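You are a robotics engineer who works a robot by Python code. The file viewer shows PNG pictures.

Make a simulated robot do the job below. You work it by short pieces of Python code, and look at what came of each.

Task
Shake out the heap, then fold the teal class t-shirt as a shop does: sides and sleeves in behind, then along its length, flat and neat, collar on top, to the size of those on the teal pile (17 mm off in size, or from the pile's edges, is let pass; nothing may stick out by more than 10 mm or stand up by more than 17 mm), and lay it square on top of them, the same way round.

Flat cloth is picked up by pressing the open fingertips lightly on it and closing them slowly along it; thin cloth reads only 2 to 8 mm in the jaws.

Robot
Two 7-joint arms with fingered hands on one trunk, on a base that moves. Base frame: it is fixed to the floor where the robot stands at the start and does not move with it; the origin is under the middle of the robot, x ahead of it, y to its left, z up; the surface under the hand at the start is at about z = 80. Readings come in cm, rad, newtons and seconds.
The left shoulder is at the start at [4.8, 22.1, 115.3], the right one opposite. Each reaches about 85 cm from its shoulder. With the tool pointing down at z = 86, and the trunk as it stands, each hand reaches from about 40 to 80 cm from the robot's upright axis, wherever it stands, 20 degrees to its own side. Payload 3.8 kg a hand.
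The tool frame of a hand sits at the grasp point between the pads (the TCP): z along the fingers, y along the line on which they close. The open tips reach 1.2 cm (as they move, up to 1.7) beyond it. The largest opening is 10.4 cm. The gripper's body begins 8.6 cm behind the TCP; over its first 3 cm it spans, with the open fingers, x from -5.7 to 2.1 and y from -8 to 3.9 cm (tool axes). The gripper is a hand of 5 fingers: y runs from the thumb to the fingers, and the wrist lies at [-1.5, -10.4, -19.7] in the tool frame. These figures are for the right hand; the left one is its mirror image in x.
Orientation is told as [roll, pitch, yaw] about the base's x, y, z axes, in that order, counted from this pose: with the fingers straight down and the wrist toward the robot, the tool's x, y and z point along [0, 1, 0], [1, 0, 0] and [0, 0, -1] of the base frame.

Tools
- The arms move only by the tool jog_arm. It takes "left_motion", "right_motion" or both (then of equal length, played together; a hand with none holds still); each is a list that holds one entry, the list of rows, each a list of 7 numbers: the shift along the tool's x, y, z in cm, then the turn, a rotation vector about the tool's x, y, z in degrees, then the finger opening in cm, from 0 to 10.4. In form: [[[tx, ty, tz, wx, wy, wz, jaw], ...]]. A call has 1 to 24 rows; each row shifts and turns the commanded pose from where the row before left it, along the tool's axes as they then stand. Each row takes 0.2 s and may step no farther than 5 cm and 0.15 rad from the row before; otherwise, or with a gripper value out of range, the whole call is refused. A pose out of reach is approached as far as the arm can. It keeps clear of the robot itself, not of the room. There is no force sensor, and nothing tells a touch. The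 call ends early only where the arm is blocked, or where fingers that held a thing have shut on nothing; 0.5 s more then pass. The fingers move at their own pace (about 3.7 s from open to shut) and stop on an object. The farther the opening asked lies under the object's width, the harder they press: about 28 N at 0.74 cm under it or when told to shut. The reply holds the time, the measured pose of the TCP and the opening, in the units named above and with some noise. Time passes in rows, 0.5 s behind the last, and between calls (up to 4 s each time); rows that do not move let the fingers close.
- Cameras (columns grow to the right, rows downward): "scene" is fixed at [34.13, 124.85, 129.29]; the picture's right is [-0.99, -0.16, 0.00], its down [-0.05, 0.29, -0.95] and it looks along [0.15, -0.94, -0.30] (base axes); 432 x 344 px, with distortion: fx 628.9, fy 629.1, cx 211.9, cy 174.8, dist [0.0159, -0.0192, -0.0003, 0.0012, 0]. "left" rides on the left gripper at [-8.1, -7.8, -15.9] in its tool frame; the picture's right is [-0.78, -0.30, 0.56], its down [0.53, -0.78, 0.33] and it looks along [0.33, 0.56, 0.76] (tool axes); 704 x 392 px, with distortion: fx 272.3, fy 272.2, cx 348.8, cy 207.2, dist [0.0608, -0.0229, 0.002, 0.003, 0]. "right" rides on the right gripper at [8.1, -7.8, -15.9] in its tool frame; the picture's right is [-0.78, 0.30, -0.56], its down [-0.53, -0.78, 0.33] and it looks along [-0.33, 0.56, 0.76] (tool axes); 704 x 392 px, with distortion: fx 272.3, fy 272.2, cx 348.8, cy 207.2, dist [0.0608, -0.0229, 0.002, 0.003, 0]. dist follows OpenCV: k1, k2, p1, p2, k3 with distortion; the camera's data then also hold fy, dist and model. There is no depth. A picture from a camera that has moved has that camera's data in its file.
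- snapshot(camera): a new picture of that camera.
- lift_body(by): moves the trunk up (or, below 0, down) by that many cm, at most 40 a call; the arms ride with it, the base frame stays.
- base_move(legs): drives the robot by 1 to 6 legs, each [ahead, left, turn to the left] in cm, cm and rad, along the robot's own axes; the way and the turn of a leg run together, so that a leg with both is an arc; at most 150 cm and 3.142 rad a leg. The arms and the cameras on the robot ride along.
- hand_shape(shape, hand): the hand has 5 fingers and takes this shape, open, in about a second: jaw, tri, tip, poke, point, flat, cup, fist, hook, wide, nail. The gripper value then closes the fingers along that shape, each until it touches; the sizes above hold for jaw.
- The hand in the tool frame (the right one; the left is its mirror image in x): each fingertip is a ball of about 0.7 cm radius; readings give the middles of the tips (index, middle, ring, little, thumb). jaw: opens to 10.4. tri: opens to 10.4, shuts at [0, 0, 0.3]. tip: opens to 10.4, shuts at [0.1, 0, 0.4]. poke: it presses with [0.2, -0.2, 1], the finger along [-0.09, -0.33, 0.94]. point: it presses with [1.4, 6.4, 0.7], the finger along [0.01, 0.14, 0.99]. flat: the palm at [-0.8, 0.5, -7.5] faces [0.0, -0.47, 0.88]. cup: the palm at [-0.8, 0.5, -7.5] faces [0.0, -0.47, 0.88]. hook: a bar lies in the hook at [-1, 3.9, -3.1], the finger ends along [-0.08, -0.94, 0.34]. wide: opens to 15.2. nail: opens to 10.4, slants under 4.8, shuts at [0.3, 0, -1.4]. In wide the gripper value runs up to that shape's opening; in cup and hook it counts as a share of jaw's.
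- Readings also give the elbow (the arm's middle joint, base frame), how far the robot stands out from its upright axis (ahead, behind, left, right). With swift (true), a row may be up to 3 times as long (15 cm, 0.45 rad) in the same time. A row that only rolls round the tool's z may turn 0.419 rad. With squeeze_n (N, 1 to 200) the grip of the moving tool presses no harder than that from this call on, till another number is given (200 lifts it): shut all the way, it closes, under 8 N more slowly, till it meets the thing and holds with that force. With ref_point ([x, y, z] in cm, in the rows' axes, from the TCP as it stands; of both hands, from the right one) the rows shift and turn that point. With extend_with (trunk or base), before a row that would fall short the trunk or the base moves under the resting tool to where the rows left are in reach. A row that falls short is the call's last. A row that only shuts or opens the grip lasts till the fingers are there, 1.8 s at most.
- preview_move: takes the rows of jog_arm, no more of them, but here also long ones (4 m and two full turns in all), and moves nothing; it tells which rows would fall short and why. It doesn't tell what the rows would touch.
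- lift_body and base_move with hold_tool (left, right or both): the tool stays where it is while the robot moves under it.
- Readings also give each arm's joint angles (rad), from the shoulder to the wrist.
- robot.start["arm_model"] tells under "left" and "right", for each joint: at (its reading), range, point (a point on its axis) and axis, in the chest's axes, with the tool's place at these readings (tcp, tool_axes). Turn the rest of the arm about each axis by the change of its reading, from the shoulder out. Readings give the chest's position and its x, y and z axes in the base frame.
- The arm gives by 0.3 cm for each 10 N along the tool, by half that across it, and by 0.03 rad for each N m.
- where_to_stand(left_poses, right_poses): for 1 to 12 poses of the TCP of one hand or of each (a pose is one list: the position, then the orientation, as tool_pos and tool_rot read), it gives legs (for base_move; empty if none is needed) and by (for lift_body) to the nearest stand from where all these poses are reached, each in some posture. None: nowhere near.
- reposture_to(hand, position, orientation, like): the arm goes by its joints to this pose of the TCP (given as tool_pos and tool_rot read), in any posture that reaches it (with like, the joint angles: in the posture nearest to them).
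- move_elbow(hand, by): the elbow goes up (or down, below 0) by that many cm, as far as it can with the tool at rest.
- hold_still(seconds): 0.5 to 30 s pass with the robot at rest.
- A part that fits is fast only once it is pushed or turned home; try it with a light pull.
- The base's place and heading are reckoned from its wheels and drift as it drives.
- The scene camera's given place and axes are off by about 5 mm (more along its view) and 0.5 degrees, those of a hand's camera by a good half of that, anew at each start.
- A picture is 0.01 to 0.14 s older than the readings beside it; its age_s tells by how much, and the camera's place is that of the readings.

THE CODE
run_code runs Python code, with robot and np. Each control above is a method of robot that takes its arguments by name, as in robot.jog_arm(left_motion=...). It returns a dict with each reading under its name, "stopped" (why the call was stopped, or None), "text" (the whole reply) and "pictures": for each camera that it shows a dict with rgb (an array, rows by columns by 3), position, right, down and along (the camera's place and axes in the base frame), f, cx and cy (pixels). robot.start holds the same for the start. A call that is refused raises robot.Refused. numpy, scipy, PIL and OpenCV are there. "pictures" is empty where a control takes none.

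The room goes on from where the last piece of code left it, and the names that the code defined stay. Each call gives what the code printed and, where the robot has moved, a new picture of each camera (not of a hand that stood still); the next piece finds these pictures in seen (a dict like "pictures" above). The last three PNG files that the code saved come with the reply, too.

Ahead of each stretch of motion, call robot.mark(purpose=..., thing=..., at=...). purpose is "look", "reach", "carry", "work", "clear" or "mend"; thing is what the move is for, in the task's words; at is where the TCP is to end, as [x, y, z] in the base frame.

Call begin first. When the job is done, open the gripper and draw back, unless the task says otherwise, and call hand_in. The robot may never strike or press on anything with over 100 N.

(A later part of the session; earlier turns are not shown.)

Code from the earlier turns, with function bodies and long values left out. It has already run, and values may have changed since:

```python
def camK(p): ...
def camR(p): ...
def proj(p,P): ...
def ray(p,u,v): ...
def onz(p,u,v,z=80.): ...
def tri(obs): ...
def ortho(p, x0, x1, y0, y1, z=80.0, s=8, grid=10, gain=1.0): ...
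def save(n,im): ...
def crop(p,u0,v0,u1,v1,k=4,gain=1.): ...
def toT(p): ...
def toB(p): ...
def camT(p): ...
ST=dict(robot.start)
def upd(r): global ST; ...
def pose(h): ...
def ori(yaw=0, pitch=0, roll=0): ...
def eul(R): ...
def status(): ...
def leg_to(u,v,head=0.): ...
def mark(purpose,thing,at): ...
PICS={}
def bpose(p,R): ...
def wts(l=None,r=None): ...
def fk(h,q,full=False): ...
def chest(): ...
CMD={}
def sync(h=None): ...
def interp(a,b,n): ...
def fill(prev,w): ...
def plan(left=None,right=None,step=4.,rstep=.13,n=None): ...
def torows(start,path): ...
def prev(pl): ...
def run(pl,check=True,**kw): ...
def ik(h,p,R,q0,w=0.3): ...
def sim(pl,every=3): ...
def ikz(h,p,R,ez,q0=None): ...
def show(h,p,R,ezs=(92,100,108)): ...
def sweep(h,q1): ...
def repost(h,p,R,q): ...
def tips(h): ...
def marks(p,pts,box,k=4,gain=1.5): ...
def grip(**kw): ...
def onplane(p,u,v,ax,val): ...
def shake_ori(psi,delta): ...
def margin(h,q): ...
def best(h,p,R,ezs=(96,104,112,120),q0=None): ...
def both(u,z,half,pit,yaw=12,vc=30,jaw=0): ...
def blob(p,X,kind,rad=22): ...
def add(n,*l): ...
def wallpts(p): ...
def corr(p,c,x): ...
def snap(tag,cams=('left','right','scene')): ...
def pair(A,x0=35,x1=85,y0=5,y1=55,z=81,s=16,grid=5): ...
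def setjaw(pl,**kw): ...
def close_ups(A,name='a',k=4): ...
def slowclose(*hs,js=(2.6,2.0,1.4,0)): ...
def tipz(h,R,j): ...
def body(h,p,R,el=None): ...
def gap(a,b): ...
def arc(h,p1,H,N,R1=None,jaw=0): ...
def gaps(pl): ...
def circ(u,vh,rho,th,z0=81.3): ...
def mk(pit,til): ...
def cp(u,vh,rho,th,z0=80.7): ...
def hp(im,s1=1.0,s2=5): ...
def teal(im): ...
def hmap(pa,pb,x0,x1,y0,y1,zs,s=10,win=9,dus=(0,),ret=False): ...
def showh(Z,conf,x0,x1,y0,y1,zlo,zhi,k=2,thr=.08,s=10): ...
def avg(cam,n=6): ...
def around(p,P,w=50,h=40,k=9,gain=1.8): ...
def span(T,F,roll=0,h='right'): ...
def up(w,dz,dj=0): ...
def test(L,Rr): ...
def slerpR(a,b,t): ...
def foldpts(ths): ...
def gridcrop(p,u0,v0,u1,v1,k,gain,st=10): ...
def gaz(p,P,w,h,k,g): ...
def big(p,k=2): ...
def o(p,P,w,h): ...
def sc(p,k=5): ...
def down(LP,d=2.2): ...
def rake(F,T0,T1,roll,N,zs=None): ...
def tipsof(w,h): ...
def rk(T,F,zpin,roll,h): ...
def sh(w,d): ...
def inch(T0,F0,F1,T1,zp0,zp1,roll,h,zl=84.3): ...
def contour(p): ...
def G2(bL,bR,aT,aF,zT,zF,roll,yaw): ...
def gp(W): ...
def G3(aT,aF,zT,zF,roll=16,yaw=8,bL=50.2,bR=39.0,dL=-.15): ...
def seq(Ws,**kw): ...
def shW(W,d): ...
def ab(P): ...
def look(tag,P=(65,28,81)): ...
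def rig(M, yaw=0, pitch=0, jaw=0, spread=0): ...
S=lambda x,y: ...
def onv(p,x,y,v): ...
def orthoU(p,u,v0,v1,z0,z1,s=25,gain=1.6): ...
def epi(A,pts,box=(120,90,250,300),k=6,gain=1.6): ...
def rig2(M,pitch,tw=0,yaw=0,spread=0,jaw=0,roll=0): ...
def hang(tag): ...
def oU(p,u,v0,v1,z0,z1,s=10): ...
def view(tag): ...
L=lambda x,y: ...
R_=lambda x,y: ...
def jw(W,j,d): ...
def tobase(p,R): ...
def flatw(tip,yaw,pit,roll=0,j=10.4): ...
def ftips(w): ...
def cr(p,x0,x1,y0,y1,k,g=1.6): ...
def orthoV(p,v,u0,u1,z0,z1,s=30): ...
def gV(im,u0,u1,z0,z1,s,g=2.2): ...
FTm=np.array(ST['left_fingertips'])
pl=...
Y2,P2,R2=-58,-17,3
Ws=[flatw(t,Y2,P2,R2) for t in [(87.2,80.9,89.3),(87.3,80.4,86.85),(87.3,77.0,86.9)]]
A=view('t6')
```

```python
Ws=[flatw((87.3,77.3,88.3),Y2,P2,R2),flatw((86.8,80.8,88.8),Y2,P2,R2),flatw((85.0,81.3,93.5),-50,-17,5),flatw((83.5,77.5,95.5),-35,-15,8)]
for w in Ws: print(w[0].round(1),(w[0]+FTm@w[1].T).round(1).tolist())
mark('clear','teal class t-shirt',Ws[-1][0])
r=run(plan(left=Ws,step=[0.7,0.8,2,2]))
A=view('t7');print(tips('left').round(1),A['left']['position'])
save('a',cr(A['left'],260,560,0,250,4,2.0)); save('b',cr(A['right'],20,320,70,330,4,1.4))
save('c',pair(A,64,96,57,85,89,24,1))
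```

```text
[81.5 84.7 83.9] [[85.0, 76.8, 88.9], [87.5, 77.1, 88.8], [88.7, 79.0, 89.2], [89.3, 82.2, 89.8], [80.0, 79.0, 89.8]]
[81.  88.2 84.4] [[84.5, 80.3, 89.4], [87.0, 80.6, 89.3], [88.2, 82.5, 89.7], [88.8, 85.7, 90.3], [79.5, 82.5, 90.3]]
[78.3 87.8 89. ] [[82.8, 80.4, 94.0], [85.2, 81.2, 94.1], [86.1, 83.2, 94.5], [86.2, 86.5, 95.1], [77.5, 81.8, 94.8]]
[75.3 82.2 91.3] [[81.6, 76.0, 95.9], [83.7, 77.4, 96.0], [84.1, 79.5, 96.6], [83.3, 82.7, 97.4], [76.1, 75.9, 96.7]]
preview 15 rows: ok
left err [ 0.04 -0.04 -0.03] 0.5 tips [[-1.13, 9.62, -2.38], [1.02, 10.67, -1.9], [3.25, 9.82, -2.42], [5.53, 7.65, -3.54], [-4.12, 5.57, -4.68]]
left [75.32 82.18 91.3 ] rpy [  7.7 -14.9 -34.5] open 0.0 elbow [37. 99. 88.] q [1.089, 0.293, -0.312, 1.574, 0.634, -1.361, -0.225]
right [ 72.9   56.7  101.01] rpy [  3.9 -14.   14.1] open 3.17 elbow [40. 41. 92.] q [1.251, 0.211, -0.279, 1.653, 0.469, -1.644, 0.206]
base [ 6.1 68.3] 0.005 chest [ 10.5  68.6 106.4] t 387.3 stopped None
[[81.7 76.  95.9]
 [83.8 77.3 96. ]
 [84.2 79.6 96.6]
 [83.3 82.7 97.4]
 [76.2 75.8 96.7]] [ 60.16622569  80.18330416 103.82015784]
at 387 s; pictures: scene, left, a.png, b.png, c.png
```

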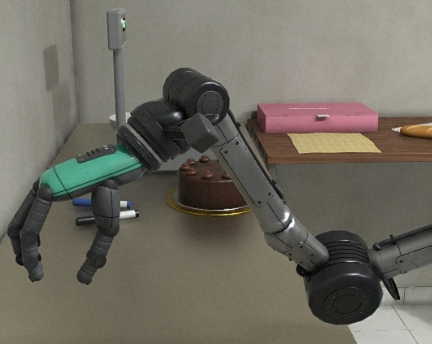

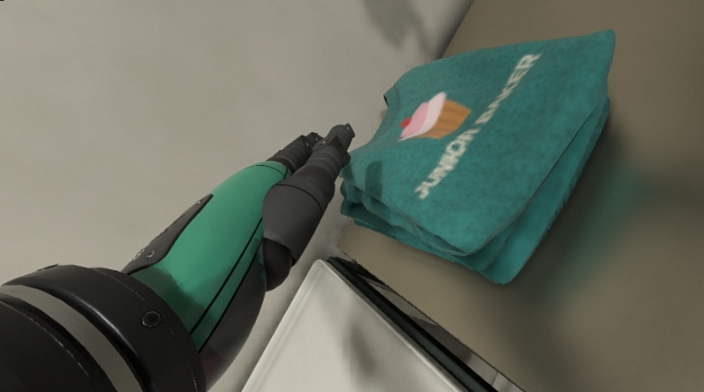

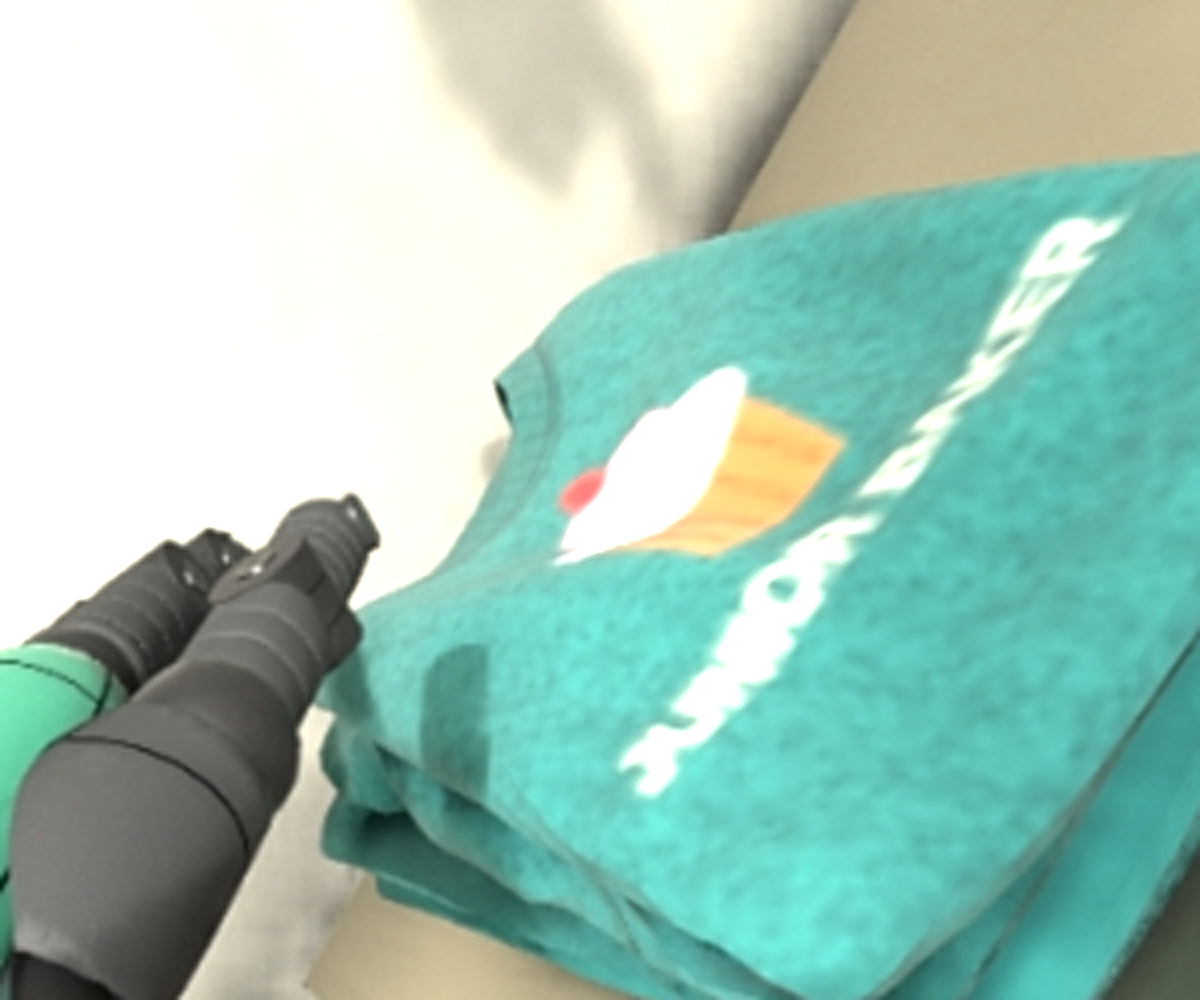

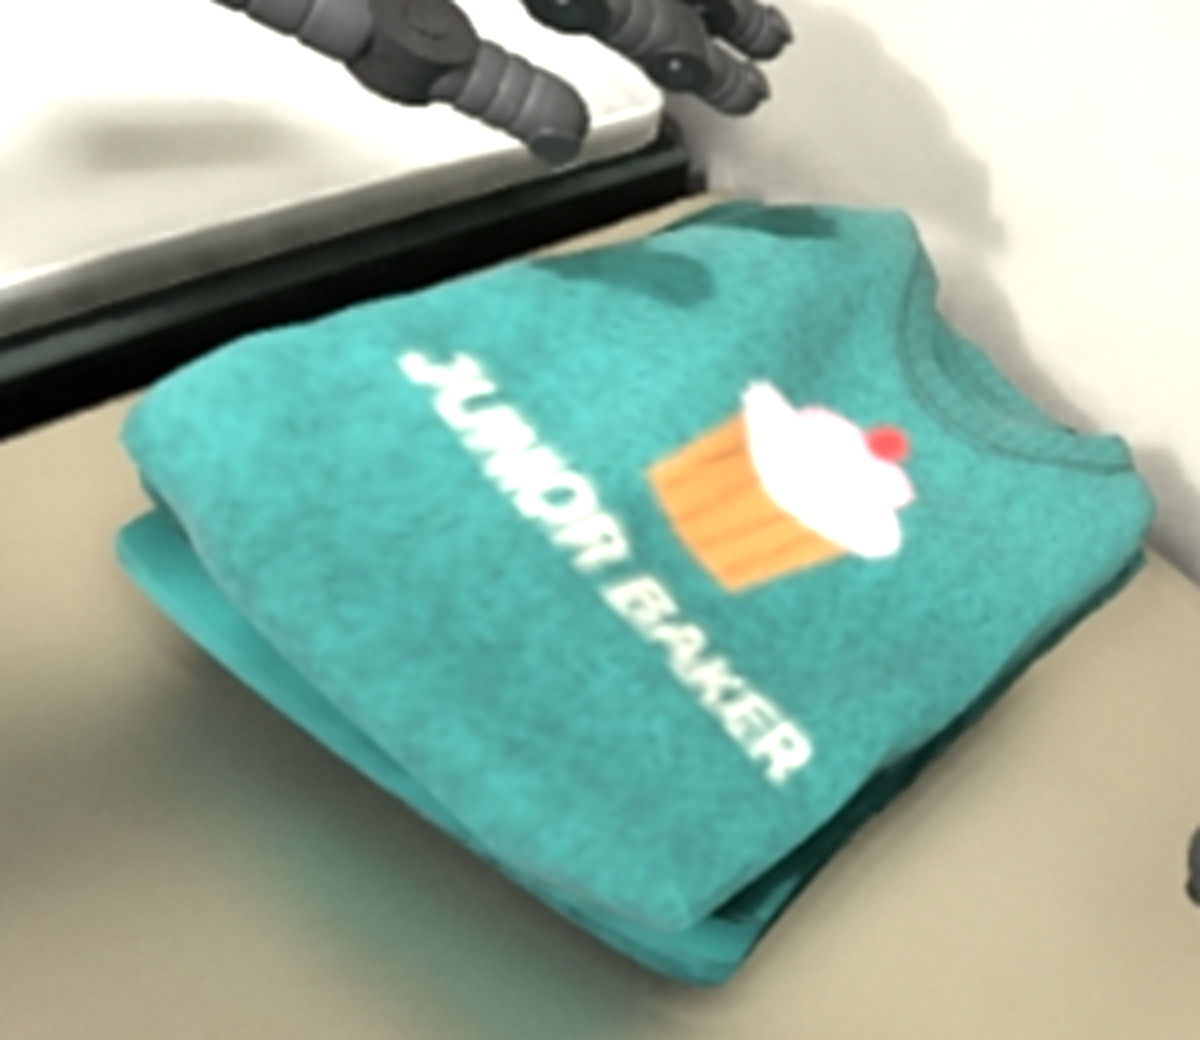

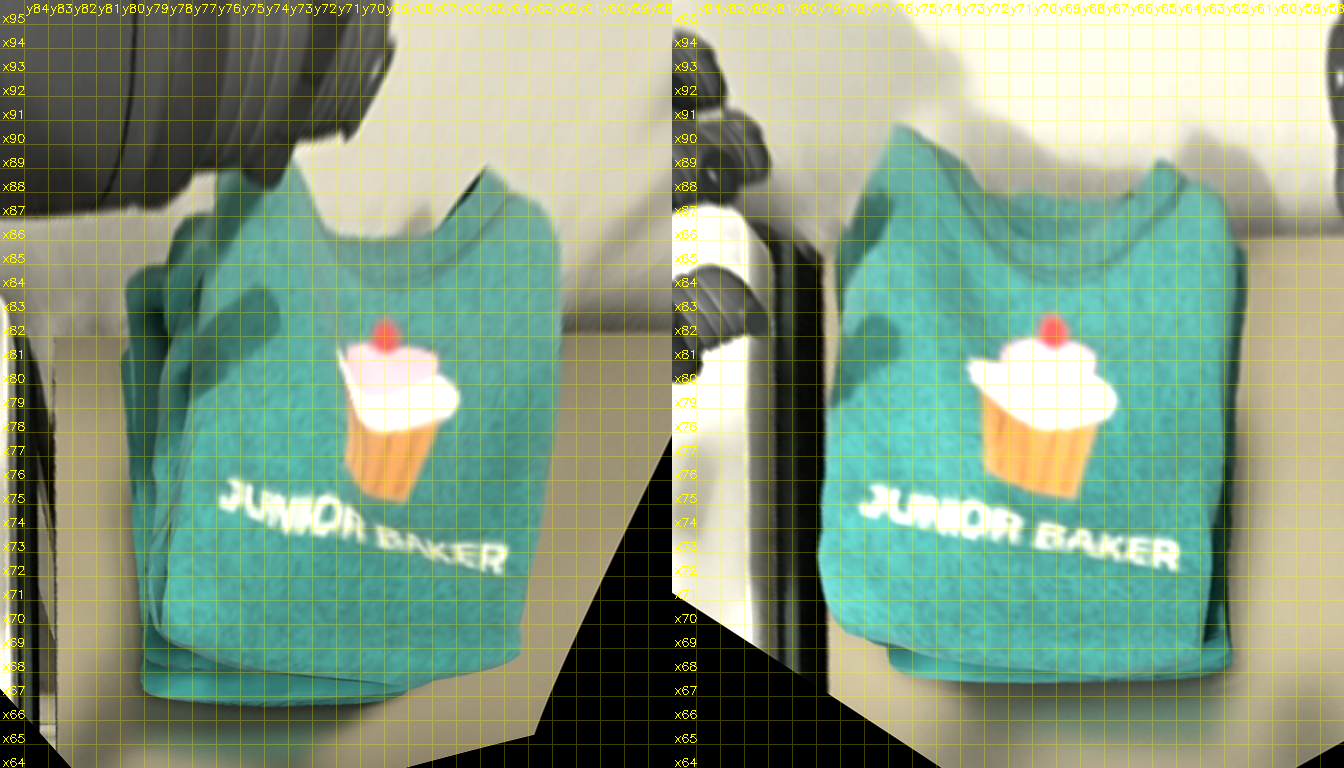

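```python
A=PICS['t7']
zs=np.arange(86,92.6,.15)
Z,conf,du=hmap(A['left'],A['right'],66,94,59,84,zs,win=8,dus=(-.6,-.3,0,.3,.6));print(du)
save('a',showh(Z,conf,66,94,59,84,87,92,k=4))
save('b',gridcrop(A['left'],330,130,540,300,6,2.2))
```

```text
0.3
at 387 s; pictures: a.png, b.png
```

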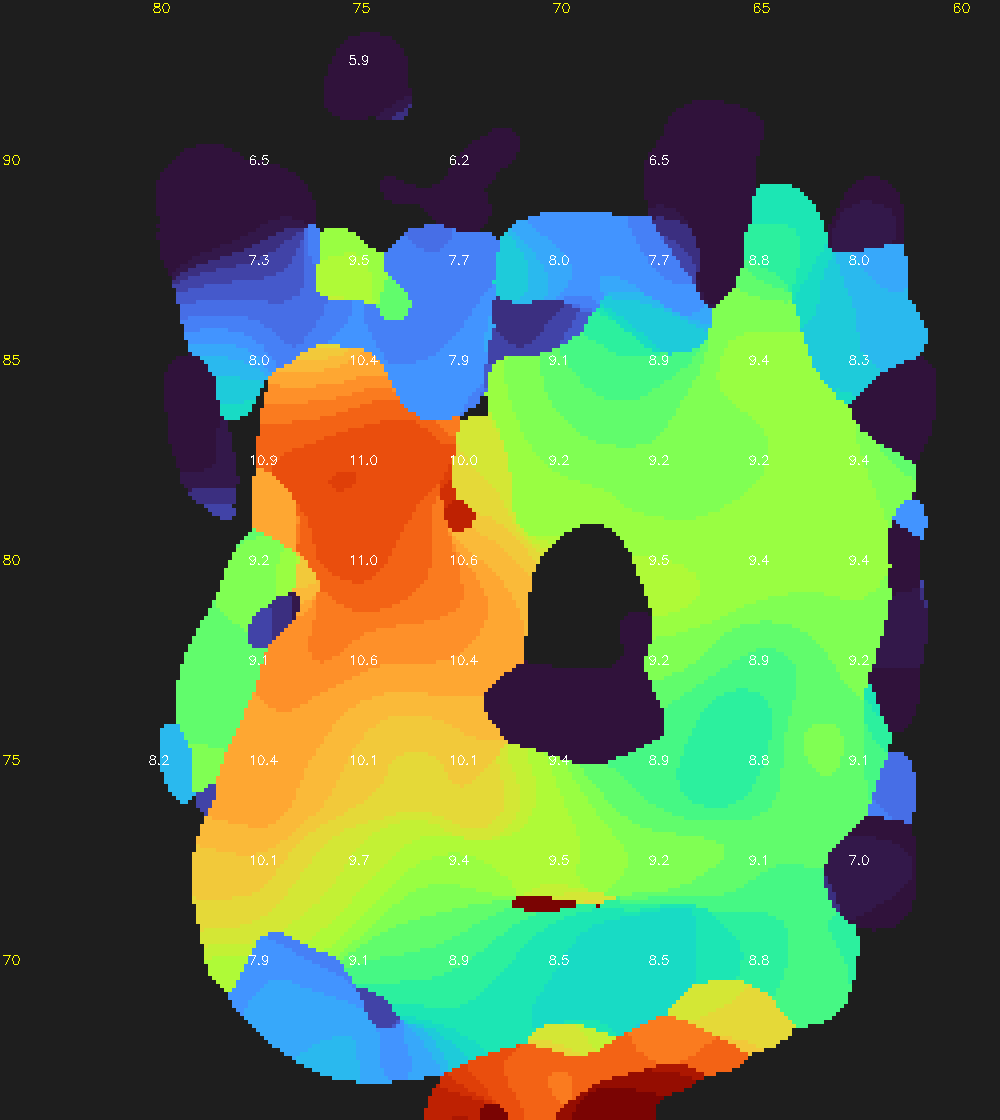

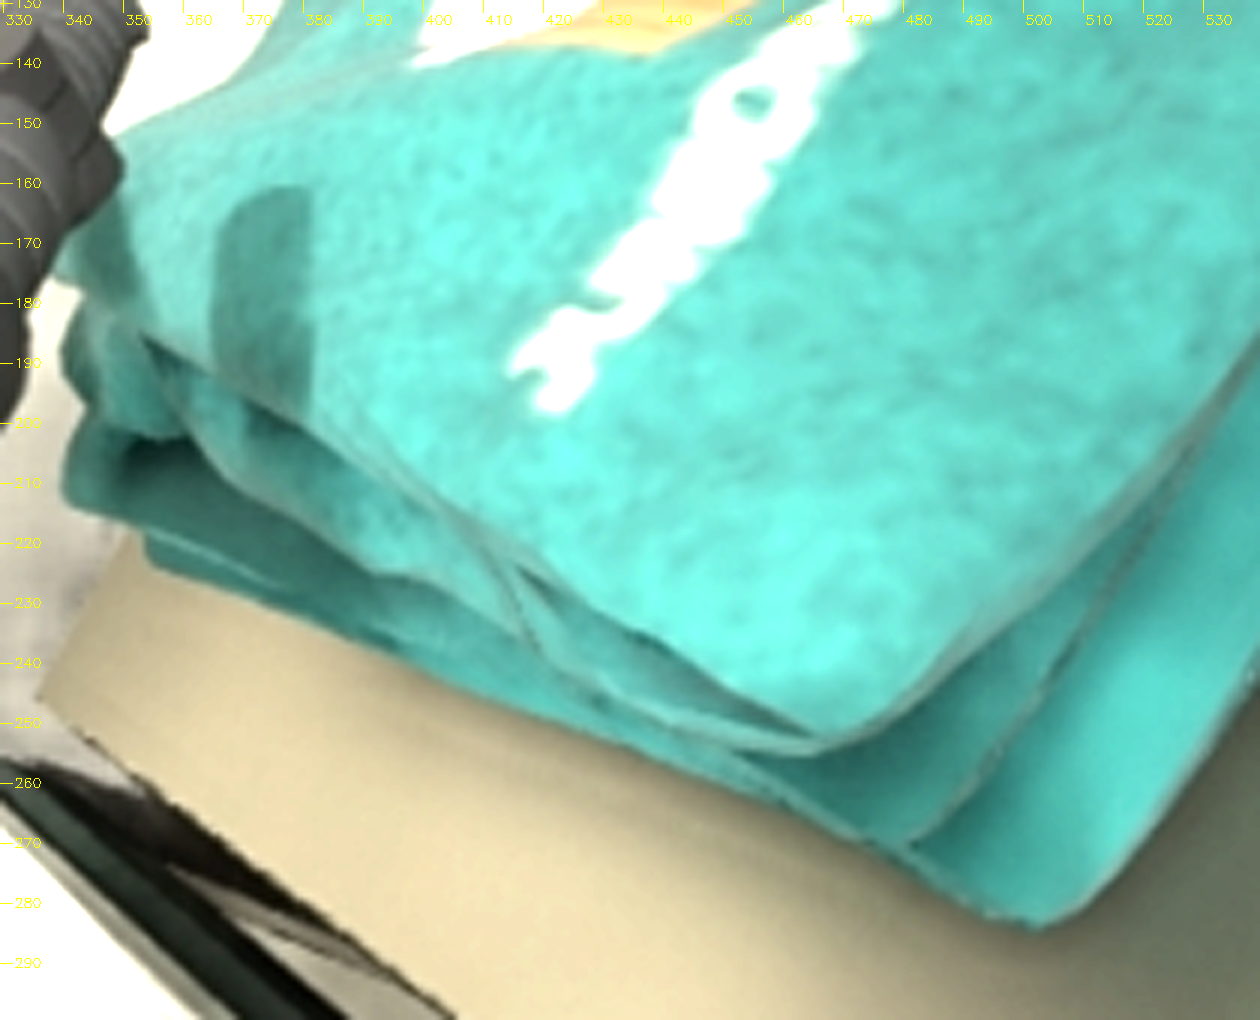

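```python
ks=list(PICS.keys());print(ks[-45:])
for k in ks:
    P=PICS[k]
    if not isinstance(P,dict): continue
    for c in ('left','right'):
        if c in P and isinstance(P[c],dict) and 'position' in P[c]:
            p=P[c];uv=proj(p,[[70,62,86],[90,62,86],[70,79,86],[90,79,86]])
            if (uv[:,0]>0).all() and (uv[:,0]<704).all() and (uv[:,1]>0).all() and (uv[:,1]<392).all() and np.linalg.norm(p['position']-[80,70,86])<50: print(k,c,np.round(p['position'],0),end=' | ')
save('a',gridcrop(PICS['t7']['right'],170,170,320,325,8,1.9))
```

```text
['s91', 's92', 's93', 's93a', 's94', 's95', 's96', 's97', 's97a', 's98', 's99', 's100', 's101', 's102', 's103', 's104', 's105', 's106', 's107', 's108', 's109', 's110', 's111', 's112', 's113', 's114', 's115', 's116', 's117', 's118', 's119', 's120', 's121', 's122', 's123', 's124', 's125', 't0', 't1', 't2', 't3', 't4', 't5', 't6', 't7']
s32 right [ 43.  42. 101.] | s121 left [ 55.  76. 100.] | s121 right [ 55.  65. 100.] | s122 left [51. 76. 91.] | s122 right [51. 66. 91.] | s123 left [ 60.  81. 115.] | s123 right [ 60.  61. 115.] | s124 left [ 60.  81. 116.] | s124 right [ 60.  61. 115.] | s125 right [ 60.  61. 115.] | t0 right [ 60.  61. 115.] | t1 right [ 60.  61. 115.] | t2 right [ 60.  61. 115.] | t3 right [ 60.  61. 115.] | t4 right [ 60.  61. 115.] | t5 right [ 60.  61. 115.] | t6 right [ 60.  61. 115.] | t7 left [ 60.  80. 104.] | t7 right [ 60.  61. 115.] |
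at 387 s; pictures: a.png
```

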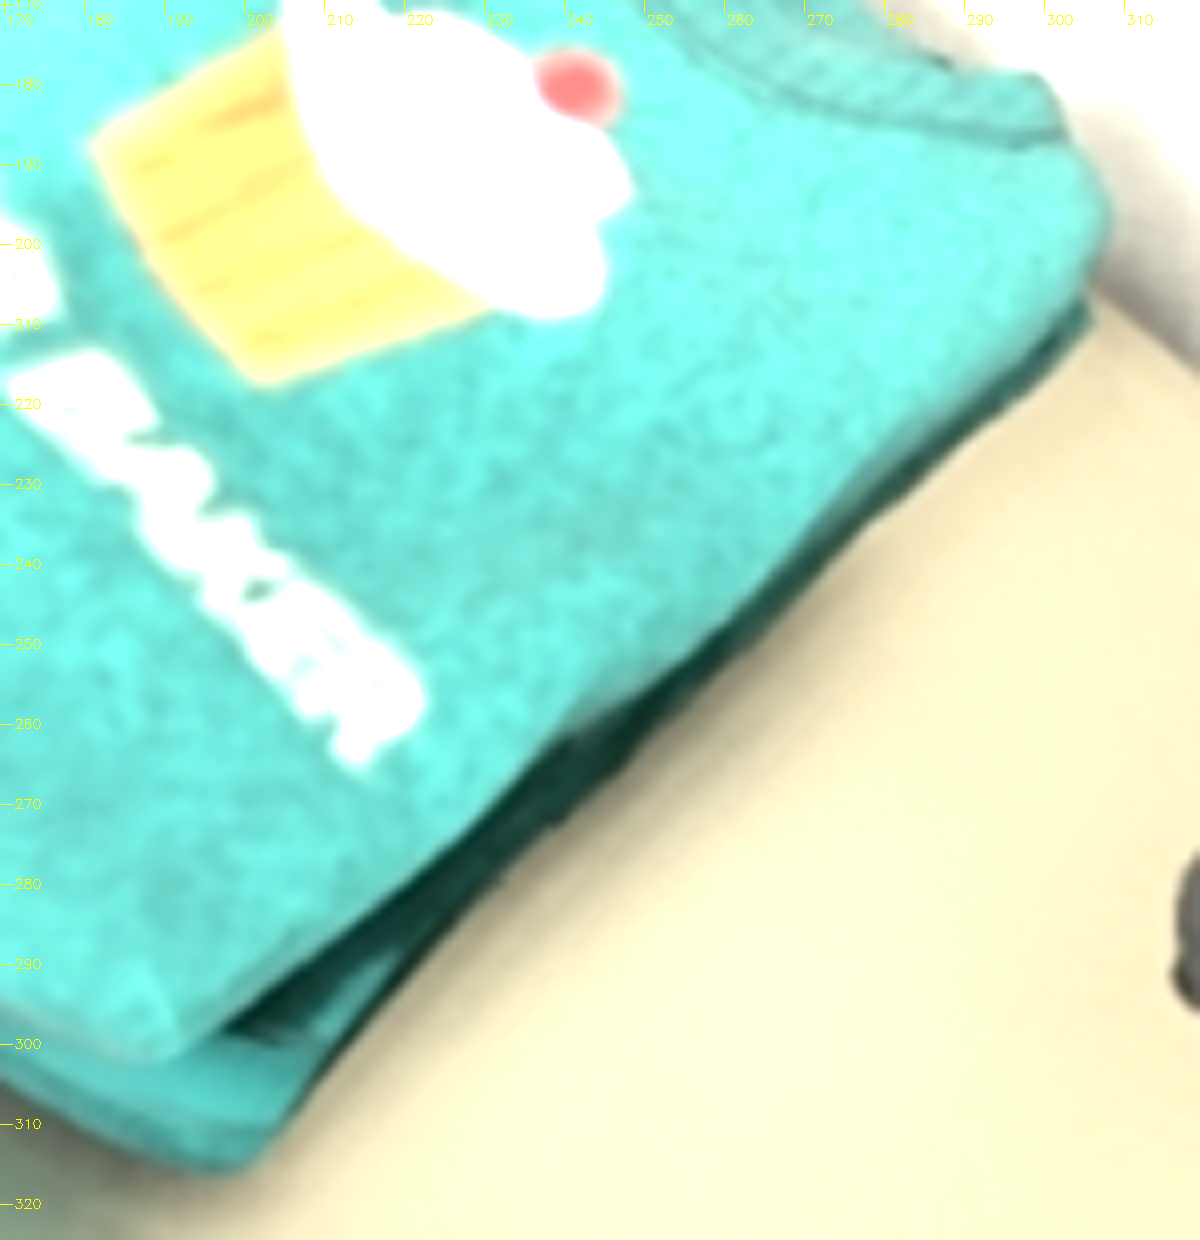

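```python
out=[]
for k in ks:
    P=PICS[k]
    if not isinstance(P,dict): continue
    for c in ('left','right'):
        if c in P and isinstance(P[c],dict) and 'position' in P[c]:
            p=P[c];uv=proj(p,[[72,63,86],[88,63,86]])
            if (uv[:,0]>0).all() and (uv[:,0]<704).all() and (uv[:,1]>0).all() and (uv[:,1]<392).all() and np.linalg.norm(p['position']-[80,70,86])<62: out.append((k,c,np.round(p['position'],0).tolist()))
print(out)
save('a',np.hstack([ortho(PICS['s123']['right'],64,96,58,70,z=86,s=32,grid=1,gain=2.2),ortho(PICS['t7']['right'],64,96,58,70,z=86,s=32,grid=1,gain=2.2),ortho(PICS['s121']['right'],64,96,58,70,z=86,s=32,grid=1,gain=2.2)]))
```

```text
[('s1', 'right', [49.0, 40.0, 127.0]), ('s2', 'left', [35.0, 64.0, 111.0]), ('s19', 'left', [40.0, 40.0, 102.0]), ('s20', 'left', [40.0, 40.0, 102.0]), ('s21', 'left', [39.0, 40.0, 99.0]), ('s22', 'left', [45.0, 45.0, 123.0]), ('s32', 'right', [43.0, 42.0, 101.0]), ('s33', 'right', [45.0, 48.0, 97.0]), ('s34', 'right', [45.0, 48.0, 97.0]), ('s36', 'right', [41.0, 34.0, 102.0]), ('s37', 'right', [39.0, 41.0, 95.0]), ('s38', 'right', [39.0, 24.0, 96.0]), ('s40', 'right', [40.0, 27.0, 98.0]), ('s43', 'right', [48.0, 28.0, 98.0]), ('s50', 'left', [46.0, 41.0, 119.0]), ('s51', 'left', [46.0, 41.0, 119.0]), ('s52', 'right', [41.0, 24.0, 97.0]), ('s53', 'right', [43.0, 23.0, 97.0]), ('s80', 'right', [43.0, 24.0, 97.0]), ('s81', 'right', [44.0, 26.0, 97.0]), ('s87', 'left', [44.0, 41.0, 112.0]), ('s99', 'right', [51.0, 25.0, 112.0]), ('s100', 'left', [39.0, 37.0, 101.0]), ('s101', 'left', [37.0, 38.0, 95.0]), ('s102', 'left', [44.0, 35.0, 107.0]), ('s108', 'left', [48.0, 35.0, 109.0]), ('s121', 'left', [55.0, 76.0, 100.0]), ('s121', 'right', [55.0, 65.0, 100.0]), ('s122', 'left', [51.0, 76.0, 91.0]), ('s122',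 'right', [51.0, 66.0, 91.0]), ('s123', 'left', [60.0, 81.0, 115.0]), ('s123', 'right', [60.0, 61.0, 115.0]), ('s124', 'left', [60.0, 81.0, 116.0]), ('s124', 'right', [60.0, 61.0, 115.0]), ('s125', 'right', [60.0, 61.0, 115.0]), ('t0', 'right', [60.0, 61.0, 115.0]), ('t1', 'right', [60.0, 61.0, 115.0]), ('t2', 'right', [60.0, 61.0, 115.0]), ('t3', 'right', [60.0, 61.0, 115.0]), ('t4', 'right', [60.0, 61.0, 115.0]), ('t5', 'right', [60.0, 61.0, 115.0]), ('t6', 'right', [60.0, 61.0, 115.0]), ('t7', 'left', [60.0, 80.0, 104.0]), ('t7', 'right', [60.0, 61.0, 115.0])]
at 387 s; pictures: a.png
```

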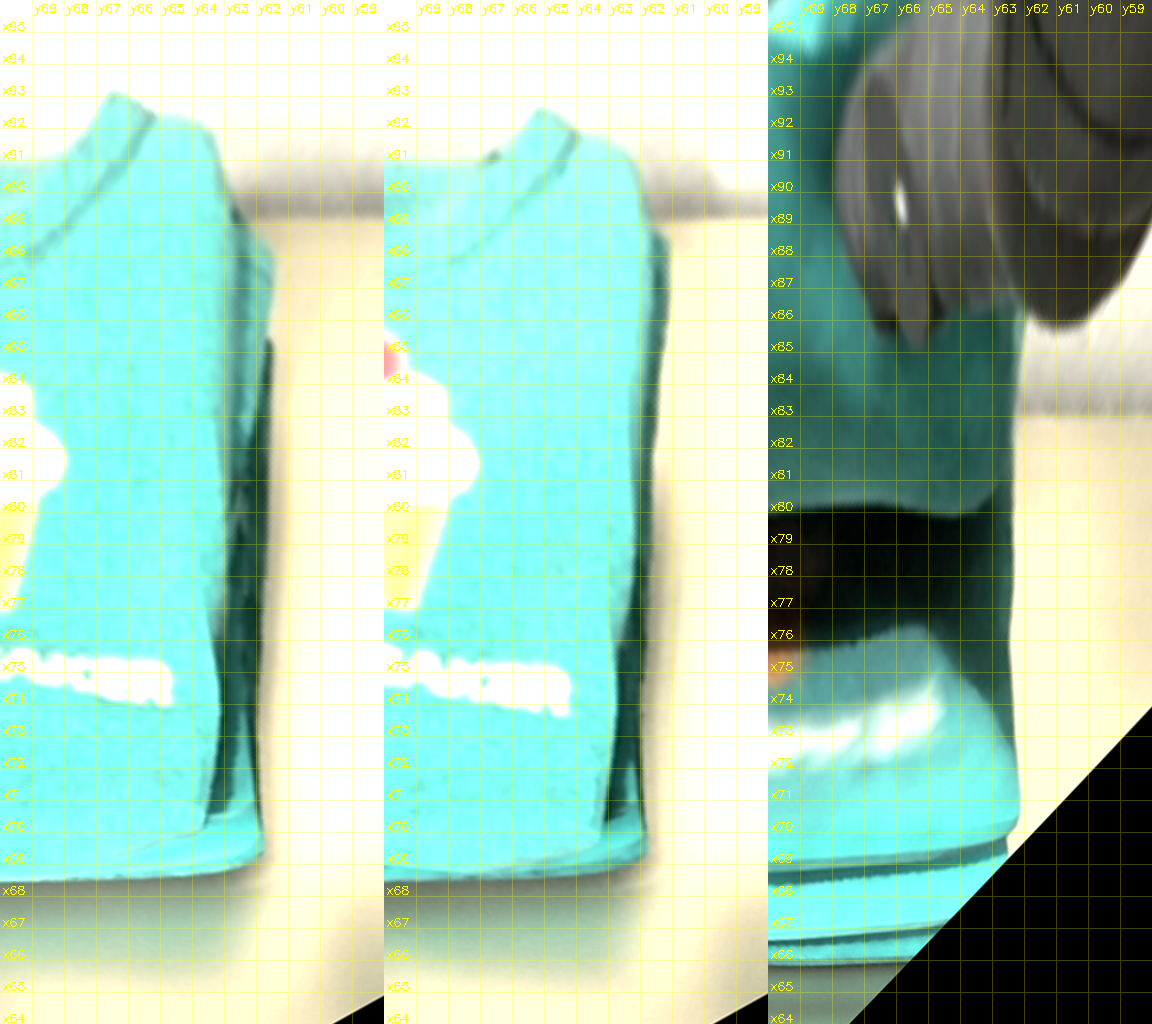

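```python
FTm=np.array([[-1.13,9.62,-2.38],[1.05,10.65,-1.9],[3.22,9.79,-2.41],[5.53,7.65,-3.54],[-4.12,5.57,-4.68]])
def fw(tip,yaw,pit,roll=0):
    R=ori(yaw,pit,roll);return (np.array(tip,float)-R@FTm[1],R,10.4)
def ft(w): return (w[0]+FTm@w[1].T).round(1).tolist()
for o in [(-20,-23,0),(-25,-23,2),(-25,-21,2),(-30,-22,2),(-15,-22,2)]:
    Ws=[fw(t,*o) for t in [(86.8,73.2,92.6),(87.2,73.4,89.9),(87.3,75.2,88.9)]]
    pl=plan(left=Ws,step=[1.8,0.8,0.5])
    t=robot.preview_move(left_motion=[torows(CMD['left'],pl['left'])])['text']
    w=Ws[-1];print(o,t[:130].split('\n')[0],ft(w),'wrist',(w[0]+w[1]@np.array([1.5,-10.4,-19.7])).round(1),'cam',(w[0]+w[1]@np.array([-8.1,-7.8,-15.9])).round(1))
```

```text
(-20, -23, 0) every row is in reach [[85.5, 73.5, 88.9], [87.3, 75.2, 88.9], [87.1, 77.6, 89.0], [85.6, 80.6, 89.2], [80.1, 72.3, 89.5]] wrist [62.7 84.6 97.1] cam [63.1 74.3 94.6]
(-25, -23, 2) every row is in reach [[85.4, 73.7, 88.9], [87.3, 75.2, 88.9], [87.3, 77.6, 89.1], [86.0, 80.7, 89.4], [79.9, 72.8, 89.3]] wrist [63.4 86.2 97.1] cam [63.  75.9 94.3]
(-25, -21, 2) every row is in reach [[85.4, 73.7, 88.9], [87.3, 75.2, 88.9], [87.3, 77.6, 89.1], [86.0, 80.7, 89.5], [79.9, 72.8, 89.5]] wrist [63.6 86.  98. ] cam [63.2 75.8 95.1]
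(-30, -22, 2) every row is in reach [[85.2, 73.9, 88.9], [87.3, 75.2, 88.9], [87.5, 77.6, 89.1], [86.5, 80.8, 89.4], [79.7, 73.5, 89.4]] wrist [64.5 88.1 97.5] cam [63.2 78.  94.7]
(-15, -22, 2) every row is in reach [[85.7, 73.4, 88.9], [87.3, 75.2, 88.9], [86.9, 77.5, 89.1], [85.1, 80.4, 89.4], [80.4, 71.6, 89.4]] wrist [62.  81.8 97.5] cam [63.3 71.6 94.7]
at 387 s; pictures: scene
```

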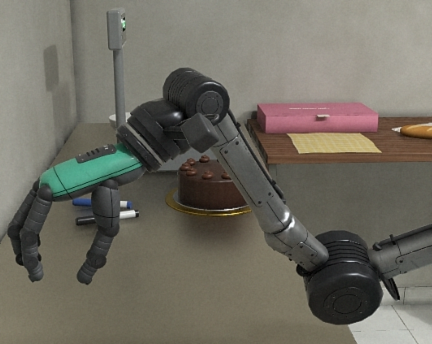

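```python
o=(-25,-22,2)
Ws=[fw(t,*o) for t in [(86.8,73.2,92.6),(87.2,73.4,89.9),(87.3,75.2,88.9)]]
pl=plan(left=Ws,step=[1.8,0.8,0.45]);sim(pl,4);gaps(pl)
mark('work','teal class t-shirt',Ws[-1][0])
r=run(pl)
A=view('t8');print(tips('left').round(1),A['left']['position'])
save('b',cr(A['right'],20,320,70,330,4,1.4))
save('c',np.hstack([ortho(PICS[t]['right'],64,96,57,85,z=88.5,s=20,grid=1,gain=1.4) for t in ('t7','t8')]))
```

```text
left 3 [78. 77. 88.] e0.00 [ 1.01  0.19 -0.35  1.53  0.47 -1.16 -0.08] elb [36. 95. 86.] wr [ 63.  85. 103.]
left 7 [78. 76. 85.] e0.00 [ 0.97  0.16 -0.36  1.48  0.42 -1.06 -0.05] elb [35. 94. 85.] wr [63. 84. 99.]
left 11 [79. 77. 84.] e0.00 [ 0.95  0.18 -0.35  1.47  0.45 -1.03 -0.08] elb [35. 95. 85.] wr [63. 85. 98.]
left 13 [79. 78. 83.] e0.00 [ 0.94  0.19 -0.34  1.47  0.46 -1.02 -0.1 ] elb [35. 95. 85.] wr [63. 86. 98.]
gaps [18.1, 17.7, 17.5, 17.2, 16.1, 16.2, 16.3, 16.4, 16.5, 16.9, 17.3, 17.6, 18.0, 18.3]
preview 14 rows: ok
left err [-0.07 -0.33  0.07] 0.2 tips [[-1.13, 9.62, -2.38], [1.02, 10.67, -1.9], [3.25, 9.82, -2.42], [5.53, 7.65, -3.54], [-4.12, 5.57, -4.68]]
left [78.52 77.85 83.19] rpy [  2.1 -22.  -24.9] open 0.0 elbow [35. 97. 85.] q [0.963, 0.239, -0.407, 1.468, 0.487, -1.004, -0.035]
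right [ 72.79  56.45 101.04] rpy [  4.  -14.1  14.1] open 3.17 elbow [40. 41. 92.] q [1.253, 0.211, -0.279, 1.655, 0.469, -1.644, 0.206]
base [ 6.1 68.3] 0.005 chest [ 10.4  68.3 106.3] t 390.5 stopped None
[[85.3 73.4 89. ]
 [87.2 74.9 89. ]
 [87.2 77.3 89.2]
 [86.  80.3 89.5]
 [79.9 72.5 89.5]] [62.92458527 75.4310041  95.05584429]
at 390 s; pictures: scene, left, r.png, b.png, c.png
```

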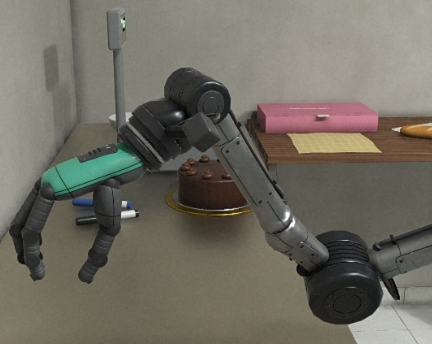

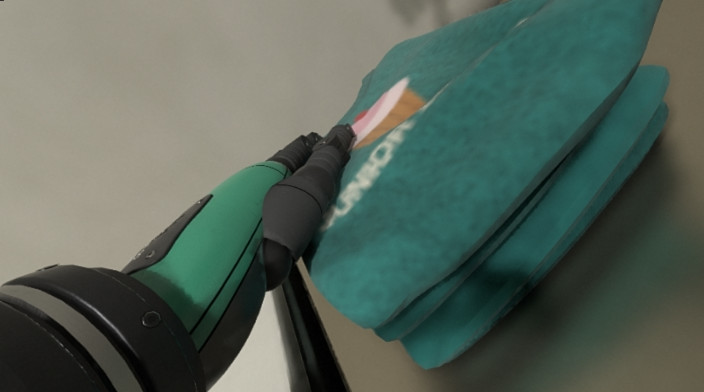

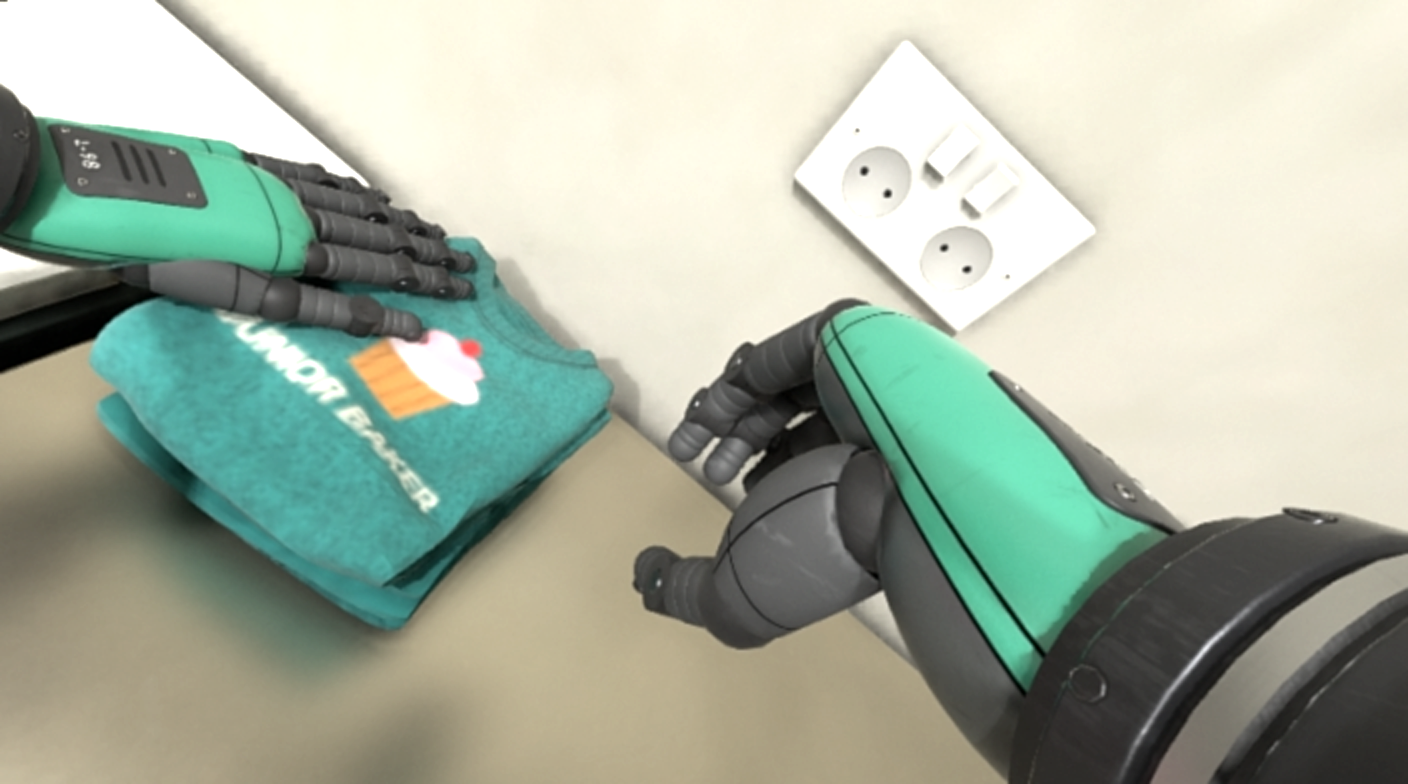

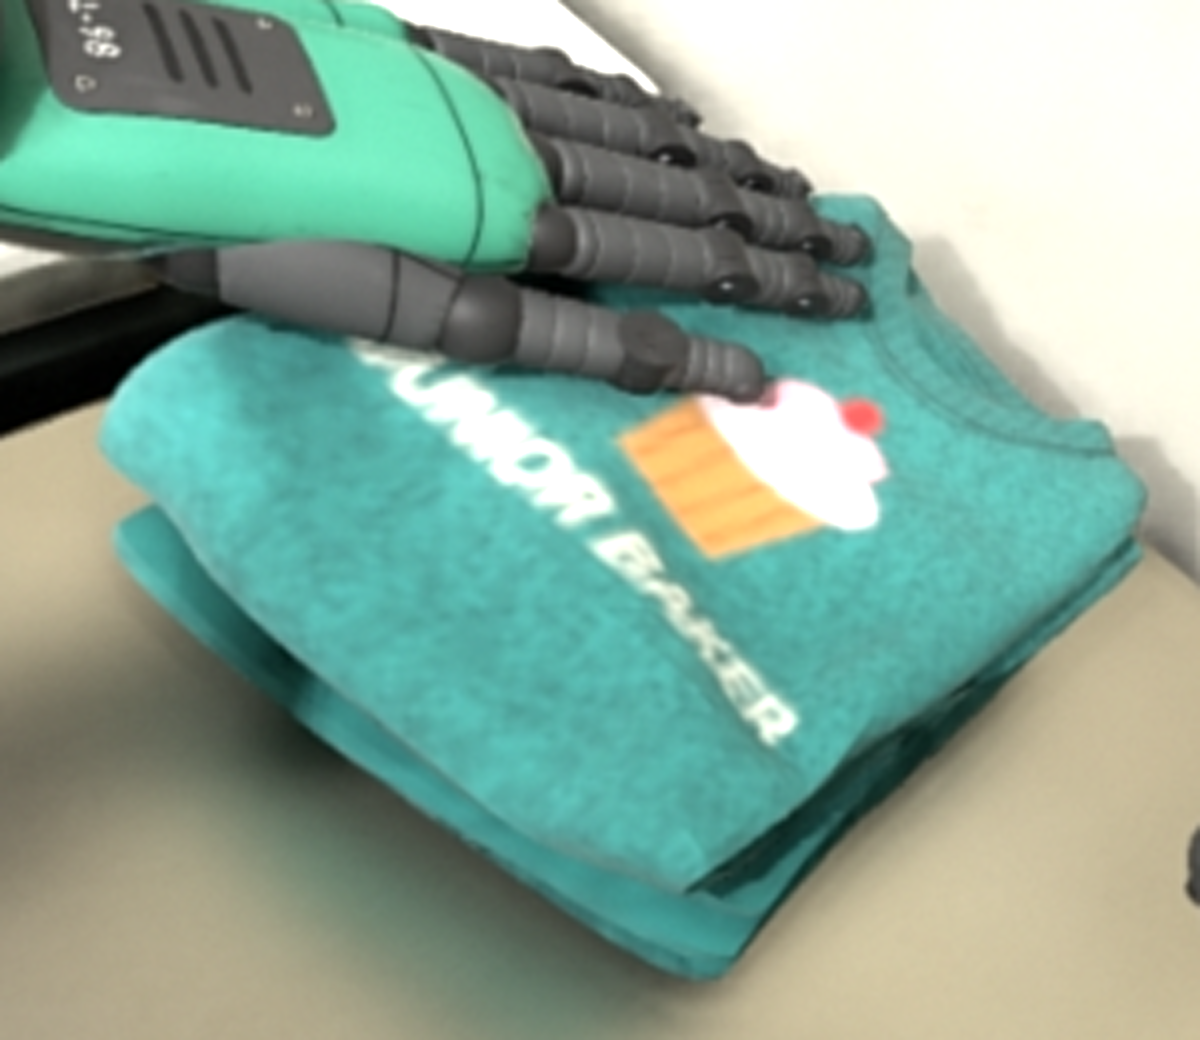

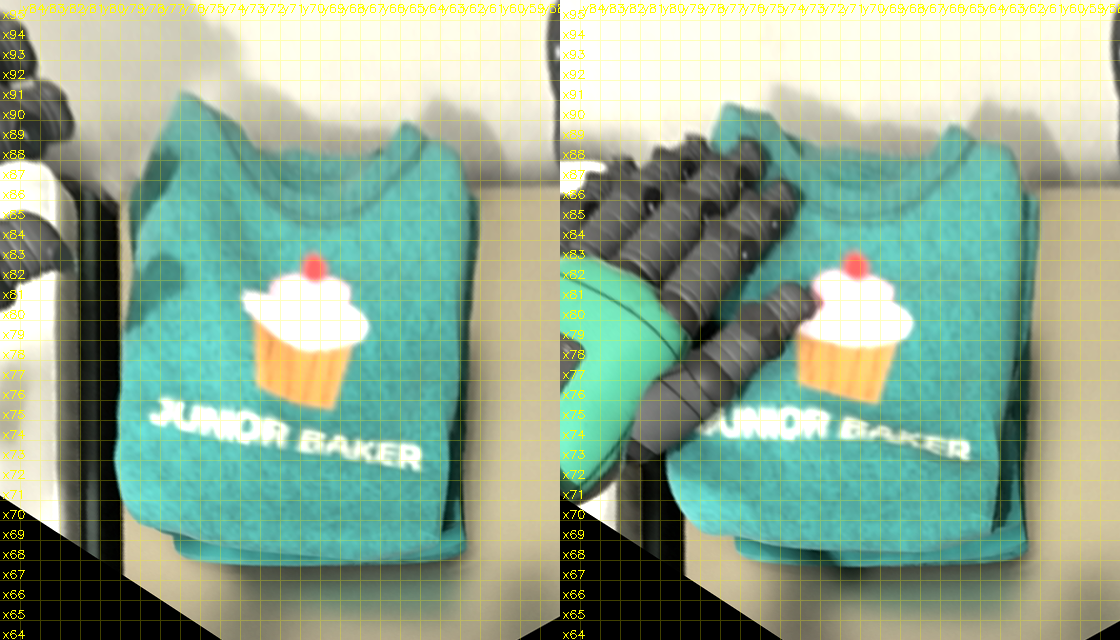

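```python
mark('work','teal class t-shirt',CMD['left'][0])
r=upd(robot.move_elbow(hand='left',by=6));print(r['text'][:300]);status()
p=PICS['t0']['left']
for z in (76,78,80): print(z,onz(p,667,243,z).round(1),onz(p,704,242,z).round(1),onz(p,590,189,z).round(1),onz(p,704,170,z).round(1))
```

```text
clock: 391.6
left_tool_pos: [59.35, 93.59, 83.08]
left_tool_rot: [0.033, -0.38, -0.21]
left_opening: 0.0
left_shape: flat
left_fingertips: [[-1.13, 9.62, -2.38], [1.02, 10.67, -1.9], [3.33, 9.78, -2.39], [5.53, 7.65, -3.54], [-4.12, 5.57, -4.68]]
left_joint angles: [1.183, 0.524, -0.846, 1.464, 0.67
left [78.61 78.12 83.08] rpy [  1.9 -21.8 -24.8] open 0.0 elbow [ 36. 104.  91.] q [1.183, 0.524, -0.846, 1.464, 0.679, -0.829, 0.291]
right [ 72.89  56.68 101.05] rpy [  3.9 -14.   14.1] open 3.17 elbow [40. 41. 92.] q [1.255, 0.211, -0.279, 1.655, 0.469, -1.646, 0.206]
base [ 6.1 68.3] 0.005 chest [ 10.5  68.6 106.3] t 391.6 stopped None
76 [64.5 87.8 76. ] [63.3 87.9 76. ] [67.6 83.7 76. ] [62.8 83.6 76. ]
78 [64.3 88.7 78. ] [63.1 88.7 78. ] [67.  84.9 78. ] [62.7 84.9 78. ]
80 [64.  89.6 80. ] [63.  89.6 80. ] [66.5 86.2 80. ] [62.6 86.2 80. ]
at 392 s; pictures: scene
```

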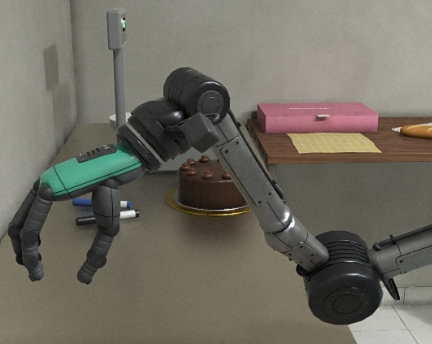

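```python
A=view('t9');print(tips('left').round(1))
save('b',cr(A['right'],20,320,70,330,4,1.4))
save('c',np.hstack([ortho(PICS[t]['right'],64,96,57,85,z=88.5,s=20,grid=1,gain=1.4) for t in ('t0','t9')]))
save('d',np.clip(big(A['left'],2)*1.7,0,255).astype(np.uint8))
```

```text
[[85.4 73.6 88.8]
 [87.4 75.1 88.8]
 [87.4 77.6 89. ]
 [86.1 80.6 89.4]
 [80.  72.8 89.4]]
at 392 s; pictures: b.png, c.png, d.png
```

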